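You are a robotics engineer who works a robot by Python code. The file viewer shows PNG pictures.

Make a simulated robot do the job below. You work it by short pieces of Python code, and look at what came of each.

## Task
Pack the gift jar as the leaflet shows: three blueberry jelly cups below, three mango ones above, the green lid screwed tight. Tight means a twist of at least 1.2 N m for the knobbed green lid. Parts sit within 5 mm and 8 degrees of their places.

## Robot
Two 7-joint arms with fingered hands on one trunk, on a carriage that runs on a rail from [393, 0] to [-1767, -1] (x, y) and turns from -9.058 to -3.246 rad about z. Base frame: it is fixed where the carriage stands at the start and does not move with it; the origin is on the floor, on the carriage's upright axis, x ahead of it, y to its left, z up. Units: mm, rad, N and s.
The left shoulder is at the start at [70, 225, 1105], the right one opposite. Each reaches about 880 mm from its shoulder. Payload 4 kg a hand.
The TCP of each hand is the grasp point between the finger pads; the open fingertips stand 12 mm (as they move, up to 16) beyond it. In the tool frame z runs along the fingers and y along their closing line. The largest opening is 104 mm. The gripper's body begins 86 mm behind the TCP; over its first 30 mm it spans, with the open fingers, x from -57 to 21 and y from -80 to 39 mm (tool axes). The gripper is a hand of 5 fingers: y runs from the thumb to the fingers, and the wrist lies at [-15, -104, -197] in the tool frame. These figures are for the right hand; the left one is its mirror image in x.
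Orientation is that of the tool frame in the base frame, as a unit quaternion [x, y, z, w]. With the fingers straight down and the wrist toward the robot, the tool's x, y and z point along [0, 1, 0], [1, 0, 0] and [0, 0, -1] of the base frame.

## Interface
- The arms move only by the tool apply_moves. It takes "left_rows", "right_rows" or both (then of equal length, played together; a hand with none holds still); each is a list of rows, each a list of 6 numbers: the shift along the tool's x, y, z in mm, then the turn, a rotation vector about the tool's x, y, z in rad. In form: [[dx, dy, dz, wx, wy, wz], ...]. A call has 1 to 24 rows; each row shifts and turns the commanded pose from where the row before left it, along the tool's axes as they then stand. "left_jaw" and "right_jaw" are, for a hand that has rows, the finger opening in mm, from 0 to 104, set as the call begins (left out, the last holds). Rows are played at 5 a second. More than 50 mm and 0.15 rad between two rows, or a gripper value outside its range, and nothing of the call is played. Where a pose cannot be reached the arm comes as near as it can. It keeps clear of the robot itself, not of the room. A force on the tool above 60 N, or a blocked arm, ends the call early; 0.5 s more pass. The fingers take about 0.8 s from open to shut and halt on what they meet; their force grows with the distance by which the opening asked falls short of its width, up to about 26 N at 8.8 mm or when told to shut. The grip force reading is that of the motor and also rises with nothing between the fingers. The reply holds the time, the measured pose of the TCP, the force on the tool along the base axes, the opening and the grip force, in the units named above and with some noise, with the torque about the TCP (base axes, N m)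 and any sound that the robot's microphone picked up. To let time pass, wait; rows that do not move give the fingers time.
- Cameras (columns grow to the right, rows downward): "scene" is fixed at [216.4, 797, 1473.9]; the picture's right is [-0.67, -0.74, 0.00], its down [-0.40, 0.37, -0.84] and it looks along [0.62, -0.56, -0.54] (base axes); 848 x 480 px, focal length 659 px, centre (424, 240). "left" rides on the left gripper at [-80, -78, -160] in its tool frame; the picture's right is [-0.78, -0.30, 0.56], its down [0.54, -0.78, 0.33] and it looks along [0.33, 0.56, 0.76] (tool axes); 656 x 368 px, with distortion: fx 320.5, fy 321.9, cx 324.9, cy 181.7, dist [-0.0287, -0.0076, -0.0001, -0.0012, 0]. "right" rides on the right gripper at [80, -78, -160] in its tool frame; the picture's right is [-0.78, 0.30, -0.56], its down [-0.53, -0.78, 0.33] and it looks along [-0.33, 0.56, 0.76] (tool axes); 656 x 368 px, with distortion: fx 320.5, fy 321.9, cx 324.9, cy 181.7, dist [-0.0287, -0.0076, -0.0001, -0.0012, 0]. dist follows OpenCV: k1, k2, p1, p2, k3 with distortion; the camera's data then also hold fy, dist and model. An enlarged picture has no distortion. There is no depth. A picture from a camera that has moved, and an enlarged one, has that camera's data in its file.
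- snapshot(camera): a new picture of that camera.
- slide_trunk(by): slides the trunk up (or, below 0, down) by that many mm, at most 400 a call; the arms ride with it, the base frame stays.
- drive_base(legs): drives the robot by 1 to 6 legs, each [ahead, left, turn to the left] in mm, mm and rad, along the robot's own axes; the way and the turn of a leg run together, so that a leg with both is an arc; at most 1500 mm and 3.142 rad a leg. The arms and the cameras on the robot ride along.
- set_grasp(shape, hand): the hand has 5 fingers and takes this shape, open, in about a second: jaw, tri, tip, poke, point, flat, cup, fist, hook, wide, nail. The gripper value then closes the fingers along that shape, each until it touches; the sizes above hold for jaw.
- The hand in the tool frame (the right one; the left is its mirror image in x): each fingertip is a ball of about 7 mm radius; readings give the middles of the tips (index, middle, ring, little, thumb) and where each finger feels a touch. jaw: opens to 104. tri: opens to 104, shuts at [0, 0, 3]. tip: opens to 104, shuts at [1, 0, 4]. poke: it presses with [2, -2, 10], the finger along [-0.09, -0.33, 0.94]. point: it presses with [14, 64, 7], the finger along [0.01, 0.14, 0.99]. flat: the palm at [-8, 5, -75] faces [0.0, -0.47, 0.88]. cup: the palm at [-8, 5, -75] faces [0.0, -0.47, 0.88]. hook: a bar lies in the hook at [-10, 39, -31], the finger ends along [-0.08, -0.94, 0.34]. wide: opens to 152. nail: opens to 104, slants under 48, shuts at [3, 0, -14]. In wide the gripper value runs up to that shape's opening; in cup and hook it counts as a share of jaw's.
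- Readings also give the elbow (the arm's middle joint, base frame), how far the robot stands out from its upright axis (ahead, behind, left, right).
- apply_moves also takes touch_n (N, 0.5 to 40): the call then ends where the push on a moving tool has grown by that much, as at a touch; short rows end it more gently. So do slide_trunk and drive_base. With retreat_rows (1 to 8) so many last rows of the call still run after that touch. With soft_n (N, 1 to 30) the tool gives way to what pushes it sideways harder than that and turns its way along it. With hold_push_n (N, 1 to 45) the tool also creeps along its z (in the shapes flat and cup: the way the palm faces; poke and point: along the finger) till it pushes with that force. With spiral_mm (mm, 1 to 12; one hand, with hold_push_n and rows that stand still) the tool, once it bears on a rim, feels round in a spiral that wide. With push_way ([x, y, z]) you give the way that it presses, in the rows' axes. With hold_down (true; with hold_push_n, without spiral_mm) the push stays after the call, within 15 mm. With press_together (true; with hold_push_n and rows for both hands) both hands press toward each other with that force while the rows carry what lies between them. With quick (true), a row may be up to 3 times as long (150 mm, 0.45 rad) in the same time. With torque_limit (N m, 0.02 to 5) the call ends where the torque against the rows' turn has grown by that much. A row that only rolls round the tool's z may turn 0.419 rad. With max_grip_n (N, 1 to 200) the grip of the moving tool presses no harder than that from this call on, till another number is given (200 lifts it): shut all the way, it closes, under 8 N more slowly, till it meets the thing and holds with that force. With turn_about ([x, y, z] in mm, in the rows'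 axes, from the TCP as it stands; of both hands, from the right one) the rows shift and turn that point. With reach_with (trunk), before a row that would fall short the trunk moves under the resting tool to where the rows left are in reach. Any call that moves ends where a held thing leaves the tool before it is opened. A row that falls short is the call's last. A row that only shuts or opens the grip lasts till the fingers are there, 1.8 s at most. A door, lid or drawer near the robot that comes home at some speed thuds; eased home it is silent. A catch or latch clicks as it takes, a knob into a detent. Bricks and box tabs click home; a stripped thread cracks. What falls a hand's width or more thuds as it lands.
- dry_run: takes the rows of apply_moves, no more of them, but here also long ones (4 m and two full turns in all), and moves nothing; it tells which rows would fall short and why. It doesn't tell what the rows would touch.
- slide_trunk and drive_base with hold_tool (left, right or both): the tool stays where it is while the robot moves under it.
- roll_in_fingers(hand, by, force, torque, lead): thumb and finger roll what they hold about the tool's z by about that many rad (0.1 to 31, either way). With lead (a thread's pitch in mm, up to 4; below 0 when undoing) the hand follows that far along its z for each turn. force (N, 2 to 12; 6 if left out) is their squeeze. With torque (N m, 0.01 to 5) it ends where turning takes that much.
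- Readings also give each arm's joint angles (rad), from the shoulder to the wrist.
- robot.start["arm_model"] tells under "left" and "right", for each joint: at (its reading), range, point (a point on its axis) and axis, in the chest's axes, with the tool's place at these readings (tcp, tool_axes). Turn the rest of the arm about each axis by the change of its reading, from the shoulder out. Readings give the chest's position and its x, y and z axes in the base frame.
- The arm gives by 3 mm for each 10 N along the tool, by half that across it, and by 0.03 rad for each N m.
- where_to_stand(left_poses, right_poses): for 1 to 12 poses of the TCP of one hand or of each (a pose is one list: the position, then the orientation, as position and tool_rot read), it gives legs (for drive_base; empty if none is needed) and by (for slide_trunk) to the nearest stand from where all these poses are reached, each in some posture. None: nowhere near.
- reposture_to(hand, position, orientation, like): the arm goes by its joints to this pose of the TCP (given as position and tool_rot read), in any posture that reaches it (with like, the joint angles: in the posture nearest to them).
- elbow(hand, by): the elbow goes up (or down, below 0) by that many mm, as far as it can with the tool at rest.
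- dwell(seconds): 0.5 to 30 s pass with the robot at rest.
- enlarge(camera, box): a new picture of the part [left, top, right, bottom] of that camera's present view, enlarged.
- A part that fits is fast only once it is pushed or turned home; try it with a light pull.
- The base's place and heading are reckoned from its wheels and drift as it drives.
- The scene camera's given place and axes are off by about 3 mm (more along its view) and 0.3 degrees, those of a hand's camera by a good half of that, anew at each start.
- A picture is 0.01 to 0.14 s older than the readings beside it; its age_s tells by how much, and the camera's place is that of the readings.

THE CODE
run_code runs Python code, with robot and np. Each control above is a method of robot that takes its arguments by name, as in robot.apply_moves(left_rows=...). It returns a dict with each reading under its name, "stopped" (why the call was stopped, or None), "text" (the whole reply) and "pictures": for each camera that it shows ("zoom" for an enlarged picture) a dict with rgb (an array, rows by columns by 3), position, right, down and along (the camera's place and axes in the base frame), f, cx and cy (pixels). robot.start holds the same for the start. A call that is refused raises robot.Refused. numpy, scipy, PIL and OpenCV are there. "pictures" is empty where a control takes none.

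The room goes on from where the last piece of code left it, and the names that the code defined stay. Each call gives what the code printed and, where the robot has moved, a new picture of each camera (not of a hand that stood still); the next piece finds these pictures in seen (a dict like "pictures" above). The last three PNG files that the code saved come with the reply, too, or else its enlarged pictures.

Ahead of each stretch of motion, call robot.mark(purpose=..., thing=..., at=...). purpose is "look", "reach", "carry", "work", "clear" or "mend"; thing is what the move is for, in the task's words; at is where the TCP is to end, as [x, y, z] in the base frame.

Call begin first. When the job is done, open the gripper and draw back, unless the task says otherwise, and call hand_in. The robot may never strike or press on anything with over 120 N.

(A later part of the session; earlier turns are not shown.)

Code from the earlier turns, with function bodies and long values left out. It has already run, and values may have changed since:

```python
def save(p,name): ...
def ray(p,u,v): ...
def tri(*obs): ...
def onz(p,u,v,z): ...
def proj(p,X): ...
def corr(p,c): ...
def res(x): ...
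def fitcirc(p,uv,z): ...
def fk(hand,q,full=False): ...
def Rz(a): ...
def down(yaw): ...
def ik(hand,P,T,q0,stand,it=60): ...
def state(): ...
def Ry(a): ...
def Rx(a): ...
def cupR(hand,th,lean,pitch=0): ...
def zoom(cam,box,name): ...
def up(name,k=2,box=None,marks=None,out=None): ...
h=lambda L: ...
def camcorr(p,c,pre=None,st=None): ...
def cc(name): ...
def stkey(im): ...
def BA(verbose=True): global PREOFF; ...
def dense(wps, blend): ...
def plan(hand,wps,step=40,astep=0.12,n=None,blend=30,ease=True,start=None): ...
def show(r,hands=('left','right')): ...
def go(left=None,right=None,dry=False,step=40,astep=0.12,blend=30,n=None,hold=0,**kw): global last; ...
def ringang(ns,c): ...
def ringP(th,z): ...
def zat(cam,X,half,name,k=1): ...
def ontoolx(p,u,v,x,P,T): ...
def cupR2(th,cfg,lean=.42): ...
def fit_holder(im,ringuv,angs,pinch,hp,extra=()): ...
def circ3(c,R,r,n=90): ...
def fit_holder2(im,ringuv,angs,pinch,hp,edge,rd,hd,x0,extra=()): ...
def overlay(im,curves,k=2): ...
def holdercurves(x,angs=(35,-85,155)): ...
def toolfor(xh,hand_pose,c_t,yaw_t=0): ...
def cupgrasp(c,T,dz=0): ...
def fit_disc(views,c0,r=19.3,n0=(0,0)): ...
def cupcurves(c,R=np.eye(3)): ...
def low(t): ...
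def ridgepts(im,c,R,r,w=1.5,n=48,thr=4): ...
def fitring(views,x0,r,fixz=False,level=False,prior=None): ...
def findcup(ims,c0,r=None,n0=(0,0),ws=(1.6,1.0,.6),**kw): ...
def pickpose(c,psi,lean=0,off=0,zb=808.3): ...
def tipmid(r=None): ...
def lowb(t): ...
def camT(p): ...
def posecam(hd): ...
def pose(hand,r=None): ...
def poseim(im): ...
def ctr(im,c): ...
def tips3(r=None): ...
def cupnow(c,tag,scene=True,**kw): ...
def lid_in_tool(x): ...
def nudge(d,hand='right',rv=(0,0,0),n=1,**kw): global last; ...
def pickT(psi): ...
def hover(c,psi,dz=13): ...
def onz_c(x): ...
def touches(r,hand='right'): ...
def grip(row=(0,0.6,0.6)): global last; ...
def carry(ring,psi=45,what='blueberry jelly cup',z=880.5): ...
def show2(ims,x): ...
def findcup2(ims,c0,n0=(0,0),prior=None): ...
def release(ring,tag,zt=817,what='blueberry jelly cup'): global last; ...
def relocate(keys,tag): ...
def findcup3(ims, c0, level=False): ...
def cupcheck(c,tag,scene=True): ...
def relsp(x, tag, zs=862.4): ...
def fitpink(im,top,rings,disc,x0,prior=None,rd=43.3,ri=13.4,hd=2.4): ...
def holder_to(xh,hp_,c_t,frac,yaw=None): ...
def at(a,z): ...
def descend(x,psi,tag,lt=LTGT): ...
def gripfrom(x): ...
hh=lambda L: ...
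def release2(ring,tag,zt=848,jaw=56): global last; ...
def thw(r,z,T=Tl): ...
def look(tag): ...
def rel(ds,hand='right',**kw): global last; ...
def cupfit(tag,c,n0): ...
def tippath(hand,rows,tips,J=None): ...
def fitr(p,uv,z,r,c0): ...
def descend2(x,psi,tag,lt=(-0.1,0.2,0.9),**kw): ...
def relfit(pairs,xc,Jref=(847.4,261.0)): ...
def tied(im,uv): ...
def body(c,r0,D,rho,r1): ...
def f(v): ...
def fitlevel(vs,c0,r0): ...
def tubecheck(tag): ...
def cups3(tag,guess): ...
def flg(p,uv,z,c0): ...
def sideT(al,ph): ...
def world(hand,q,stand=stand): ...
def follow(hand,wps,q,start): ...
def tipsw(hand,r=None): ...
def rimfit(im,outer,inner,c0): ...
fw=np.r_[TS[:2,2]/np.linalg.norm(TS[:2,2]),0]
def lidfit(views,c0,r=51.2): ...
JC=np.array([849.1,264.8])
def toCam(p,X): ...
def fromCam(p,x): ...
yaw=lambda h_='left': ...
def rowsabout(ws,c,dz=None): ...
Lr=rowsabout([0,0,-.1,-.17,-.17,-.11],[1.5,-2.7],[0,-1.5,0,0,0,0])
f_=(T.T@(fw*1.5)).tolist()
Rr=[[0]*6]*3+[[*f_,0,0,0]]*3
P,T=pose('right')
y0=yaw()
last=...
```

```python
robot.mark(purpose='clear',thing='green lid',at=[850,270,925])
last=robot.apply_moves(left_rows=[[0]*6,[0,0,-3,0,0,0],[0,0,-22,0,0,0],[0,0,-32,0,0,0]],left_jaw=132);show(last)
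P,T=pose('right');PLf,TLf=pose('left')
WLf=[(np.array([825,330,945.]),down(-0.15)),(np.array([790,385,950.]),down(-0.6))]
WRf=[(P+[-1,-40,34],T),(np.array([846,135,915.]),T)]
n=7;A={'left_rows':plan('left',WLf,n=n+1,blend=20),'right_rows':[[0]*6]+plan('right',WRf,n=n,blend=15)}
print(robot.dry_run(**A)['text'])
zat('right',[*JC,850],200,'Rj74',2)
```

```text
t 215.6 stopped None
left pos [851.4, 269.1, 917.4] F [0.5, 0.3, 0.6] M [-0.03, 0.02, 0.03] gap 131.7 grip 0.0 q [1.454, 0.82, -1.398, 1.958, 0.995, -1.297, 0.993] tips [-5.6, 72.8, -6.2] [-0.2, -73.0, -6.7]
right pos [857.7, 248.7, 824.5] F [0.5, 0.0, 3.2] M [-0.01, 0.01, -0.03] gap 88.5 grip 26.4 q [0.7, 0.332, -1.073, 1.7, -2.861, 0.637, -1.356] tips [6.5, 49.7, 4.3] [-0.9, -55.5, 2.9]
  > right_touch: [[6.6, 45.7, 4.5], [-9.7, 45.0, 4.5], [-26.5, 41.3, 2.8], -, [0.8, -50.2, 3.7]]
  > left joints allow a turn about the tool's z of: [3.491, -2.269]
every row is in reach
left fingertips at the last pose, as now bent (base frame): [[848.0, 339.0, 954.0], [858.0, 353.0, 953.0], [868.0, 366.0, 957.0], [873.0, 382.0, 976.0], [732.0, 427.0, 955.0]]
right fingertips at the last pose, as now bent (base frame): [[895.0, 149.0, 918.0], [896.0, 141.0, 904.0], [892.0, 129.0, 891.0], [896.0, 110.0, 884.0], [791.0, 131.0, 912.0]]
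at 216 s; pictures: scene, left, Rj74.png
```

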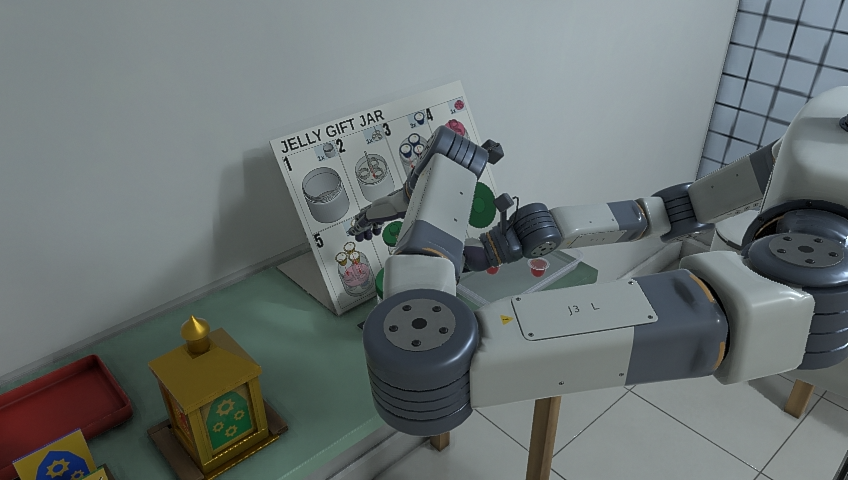

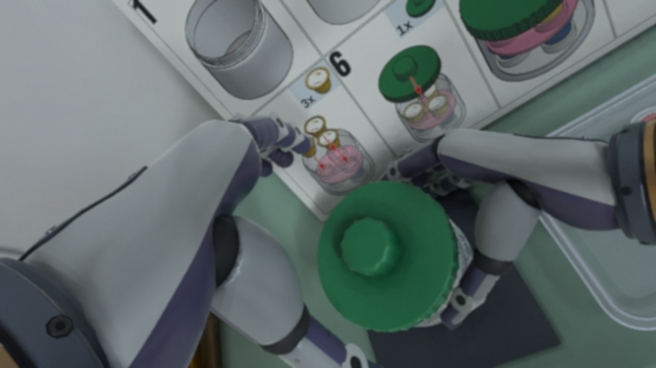

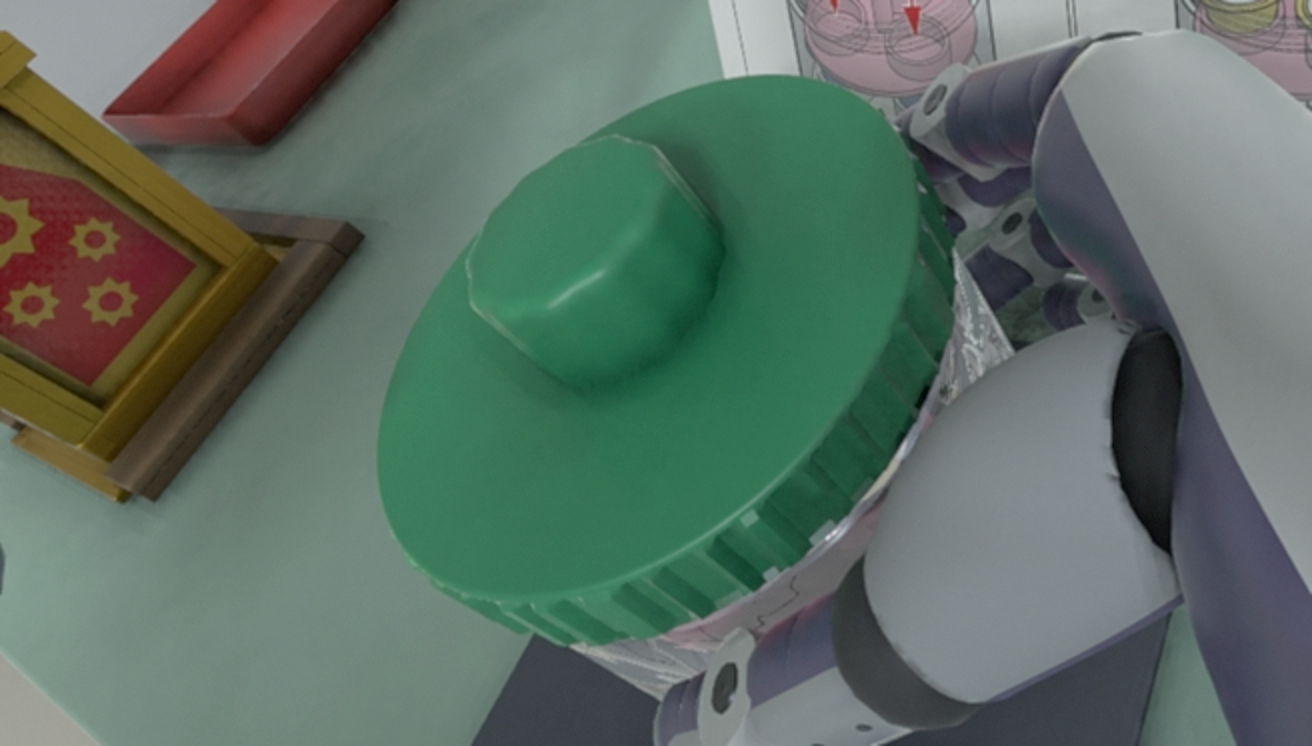

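```python
print({k:(np.round(np.array(v),2).tolist() if 'rows' in k else v) for k,v in A.items()})
show(last)
```

```text
{'left_rows': [[16.75, -6.37, -7.49, 0.0, 0.0, 0.05], [27.34, -12.08, -12.43, 0.0, 0.0, 0.09], [19.76, -12.21, -7.17, 0.0, 0.0, 0.1], [11.73, -10.49, -2.19, 0.0, 0.0, 0.1], [9.22, -10.62, -1.08, -0.0, -0.0, 0.1], [8.15, -11.47, -1.08, 0.0, 0.0, 0.1], [5.6, -9.76, -0.86, 0.0, 0.0, 0.08], [2.41, -5.08, -0.43, 0.0, 0.0, 0.04]], 'right_rows': [[0.0, 0.0, 0.0, 0.0, 0.0, 0.0], [3.37, -1.73, -14.49, 0.0, 0.0, 0.0], [5.6, -2.9, -24.15, 0.0, 0.0, 0.0], [4.93, -4.12, -24.11, 0.0, 0.0, 0.0], [4.24, -5.35, -24.01, 0.0, 0.0, 0.0], [4.24, -5.36, -24.01, 0.0, 0.0, 0.0], [3.39, -4.29, -19.21, 0.0, 0.0, 0.0], [1.69, -2.14, -9.6, 0.0, 0.0, 0.0]]}
t 215.6 stopped None
left pos [851.4, 269.1, 917.4] F [0.5, 0.3, 0.6] M [-0.03, 0.02, 0.03] gap 131.7 grip 0.0 q [1.454, 0.82, -1.398, 1.958, 0.995, -1.297, 0.993] tips [-5.6, 72.8, -6.2] [-0.2, -73.0, -6.7]
right pos [857.7, 248.7, 824.5] F [0.5, 0.0, 3.2] M [-0.01, 0.01, -0.03] gap 88.5 grip 26.4 q [0.7, 0.332, -1.073, 1.7, -2.861, 0.637, -1.356] tips [6.5, 49.7, 4.3] [-0.9, -55.5, 2.9]
  > right_touch: [[6.6, 45.7, 4.5], [-9.7, 45.0, 4.5], [-26.5, 41.3, 2.8], -, [0.8, -50.2, 3.7]]
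  > left joints allow a turn about the tool's z of: [3.491, -2.269]
at 216 s; pictures: none, as the robot has not moved
```

```python
Z=[0.0]*6
A2=dict(left_rows=[list(r) for r in A['left_rows']]+[Z], right_rows=[Z]+[list(r) for r in A['right_rows']])
robot.mark(purpose='clear',thing='gift jar',at=[846,135,915])
last=robot.apply_moves(**A2,right_jaw=130); show(last)
```

```text
t 217.8 stopped None
left pos [791.2, 385.6, 946.3] F [-0.5, -0.6, 0.5] M [0.0, -0.02, -0.01] gap 131.7 grip 0.1 q [1.438, 1.185, -1.279, 1.827, 1.702, -1.114, -0.208] tips [-5.6, 72.8, -6.2] [-0.2, -73.0, -6.7]
right pos [844.0, 135.0, 915.5] F [0.0, -0.2, -0.5] M [0.01, 0.01, 0.0] gap 131.3 grip 0.1 q [0.768, 0.688, -0.981, 2.086, -2.606, 0.754, -1.351] tips [6.4, 71.8, -6.3] [-0.1, -72.9, -6.0]
  > left joints allow a turn about the tool's z of: [2.793, -3.316]
  > right joints allow a turn about the tool's z of: [5.411, -2.618]
at 218 s; pictures: scene, right, left
```

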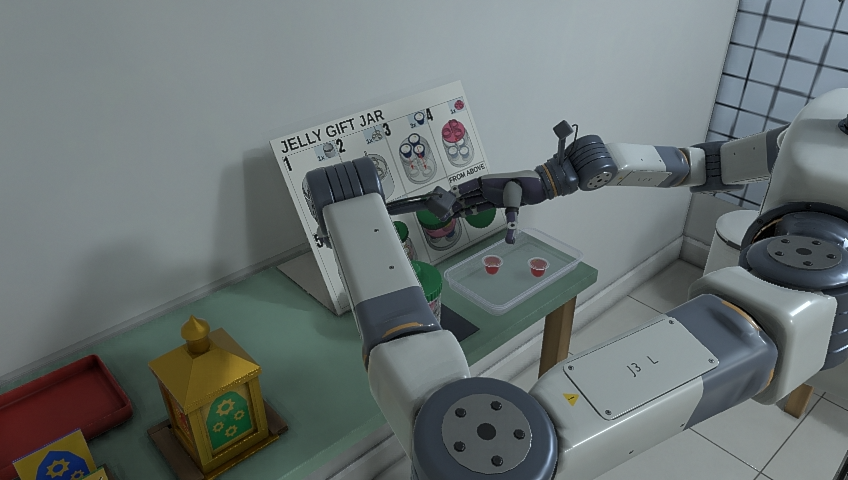

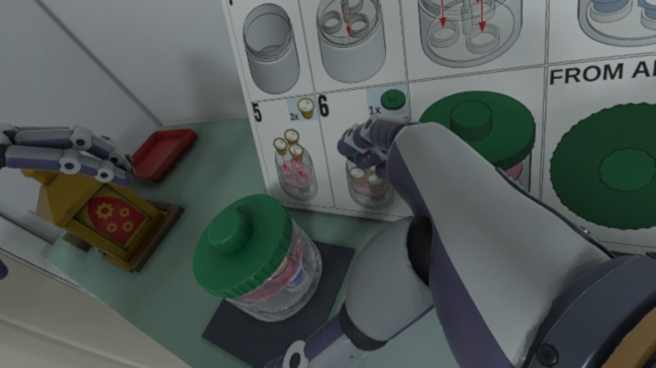

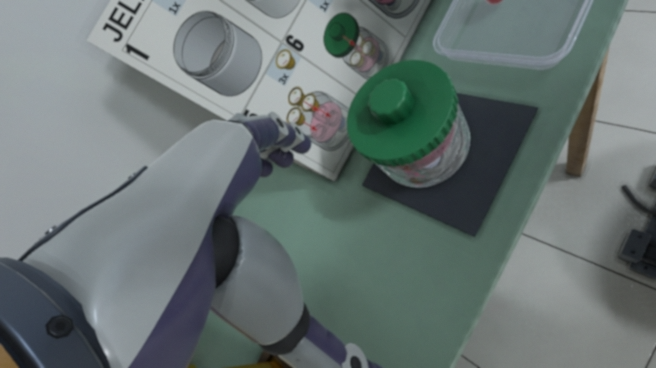

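```python
a=zat('right',[850,263,830],80,'Rend',2)
b=zat('left',[850,263,830],80,'Lend',2)
c=zat('scene',[850,263,830],110,'Send',2)
```

```text
Traceback (most recent call last):
  File "code198", line 1, in <module>
    a=zat('right',[850,263,830],80,'Rend',2)
  File "code19", line 8, in zat
    z=zoom(cam,[u-half,v-hv,u+half,v+hv],name)
  File "code14", line 4, in zoom
    z=robot.enlarge(camera=cam,box=[int(round(b)) for b in box])['pictures']['zoom']; save(z,name+'.png'); Z[name]=z; camof[name]=cam
                                                                                                           ~^^^^^^
TypeError: list indices must be integers or slices, not str
at 218 s; pictures: Rend.png
```

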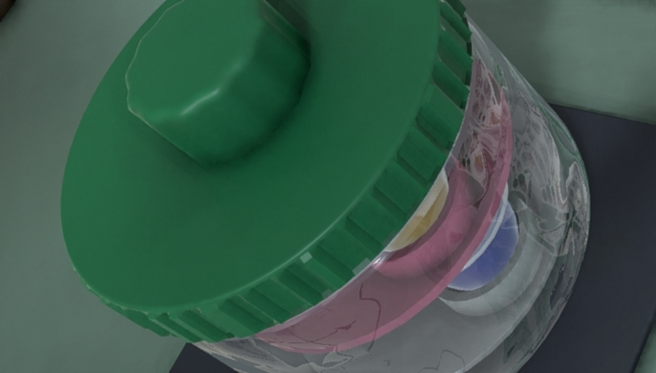

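```python
Z={}
a=zat('right',[850,263,830],120,'Rend',2)
b=zat('left',[850,263,830],120,'Lend',2)
c=zat('scene',[850,263,830],110,'Send',2)
```

```text
at 218 s; pictures: Rend.png, Lend.png, Send.png
```

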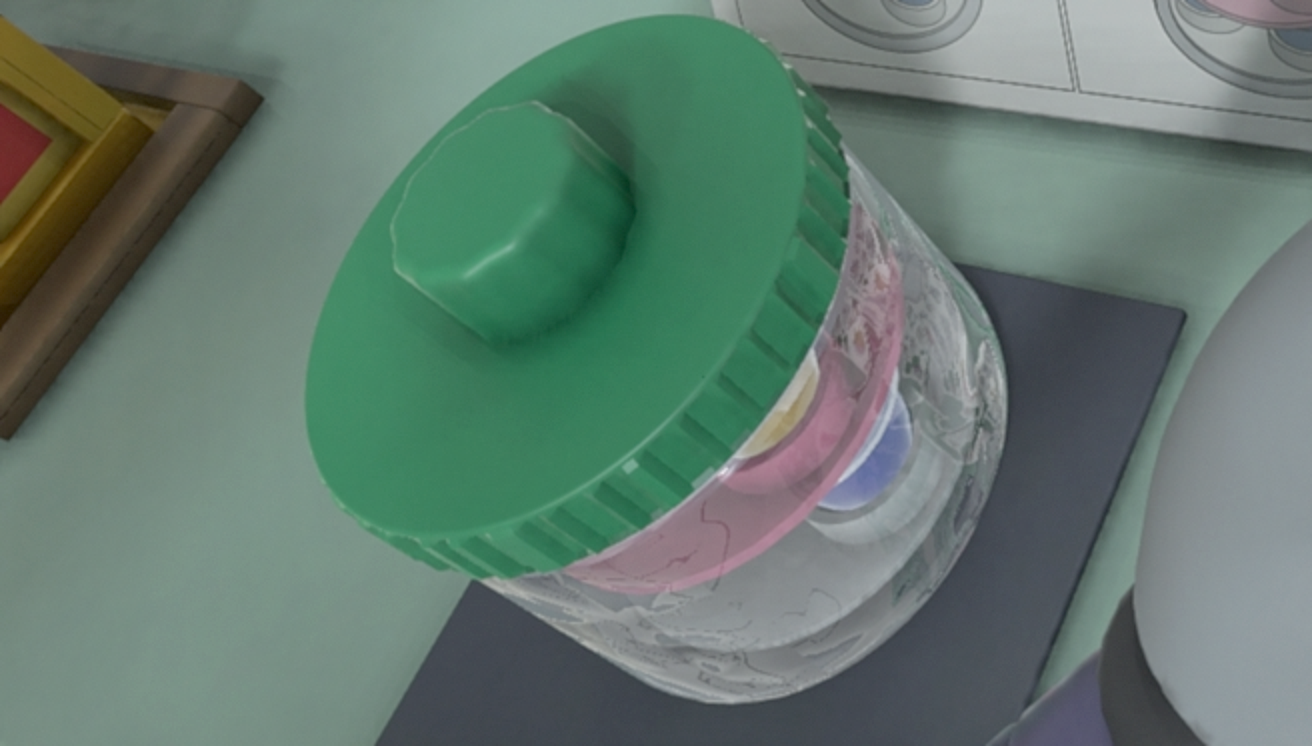

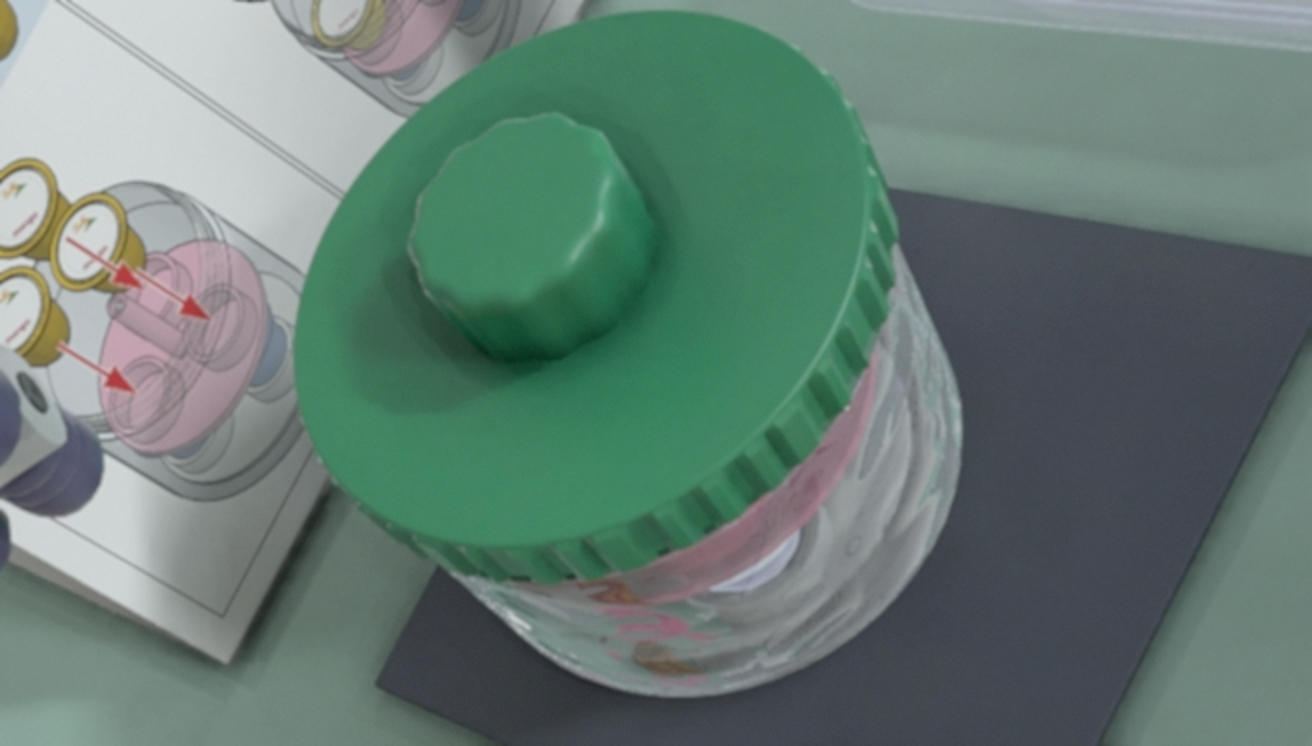

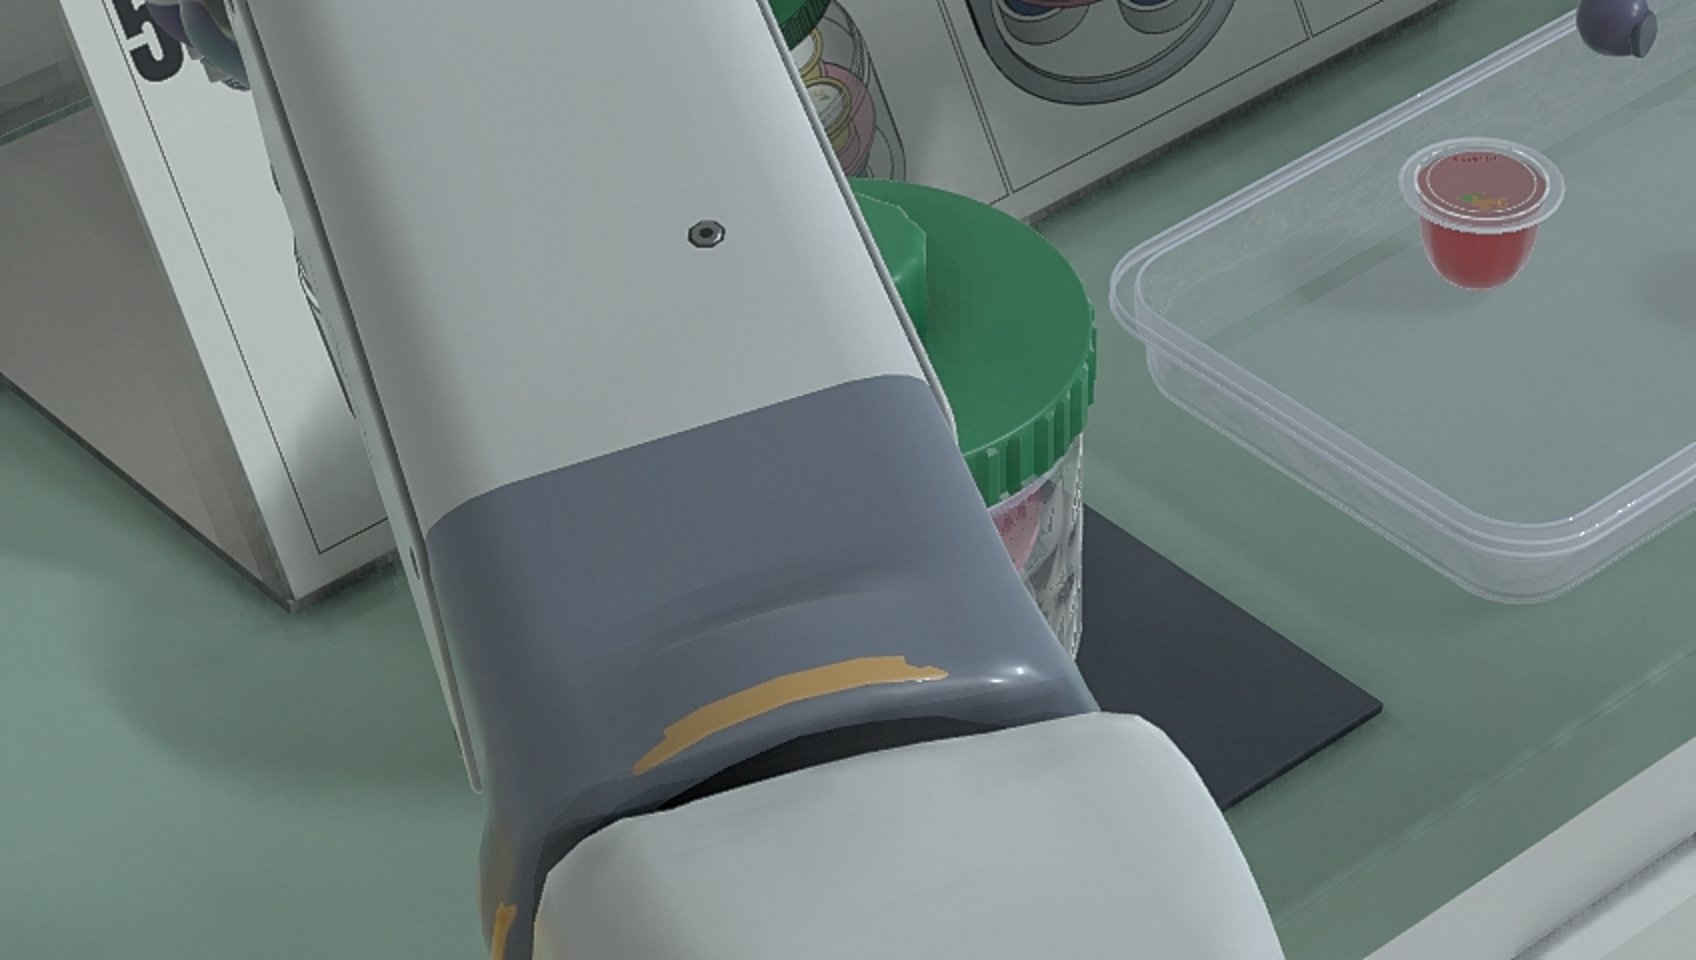

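```python
R=[(307,400),(318,340),(360,245),(430,150),(500,88),(600,32),(680,15),(750,35),(795,90),(804,170),(780,265),(715,380),(620,468),(520,522),(440,535),(360,510),(320,460)]
L=[(295,360),(305,280),(350,190),(430,105),(530,45),(660,11),(760,30),(830,90),(866,190),(850,300),(790,400),(700,480),(600,528),(490,545),(400,520),(330,460)]
try:
    print(lidfit([(a,hh(R)),(b,hh(L))],[850,263,868]))
except Exception as e:
    print('err',e)
```

```text
lid [853.3 260.8 867.3] [-0.4 -0.2] 1.17
(array([853.2647, 260.7707, 867.3376,  -0.007 ,  -0.0038]), array([[ 1.    ,  0.    , -0.0038],
       [ 0.    ,  1.    ,  0.007 ],
       [ 0.0038, -0.007 ,  1.    ]]))
at 218 s; pictures: none, as the robot has not moved
```

Request:
hand_in()

```text
Handed in.
```

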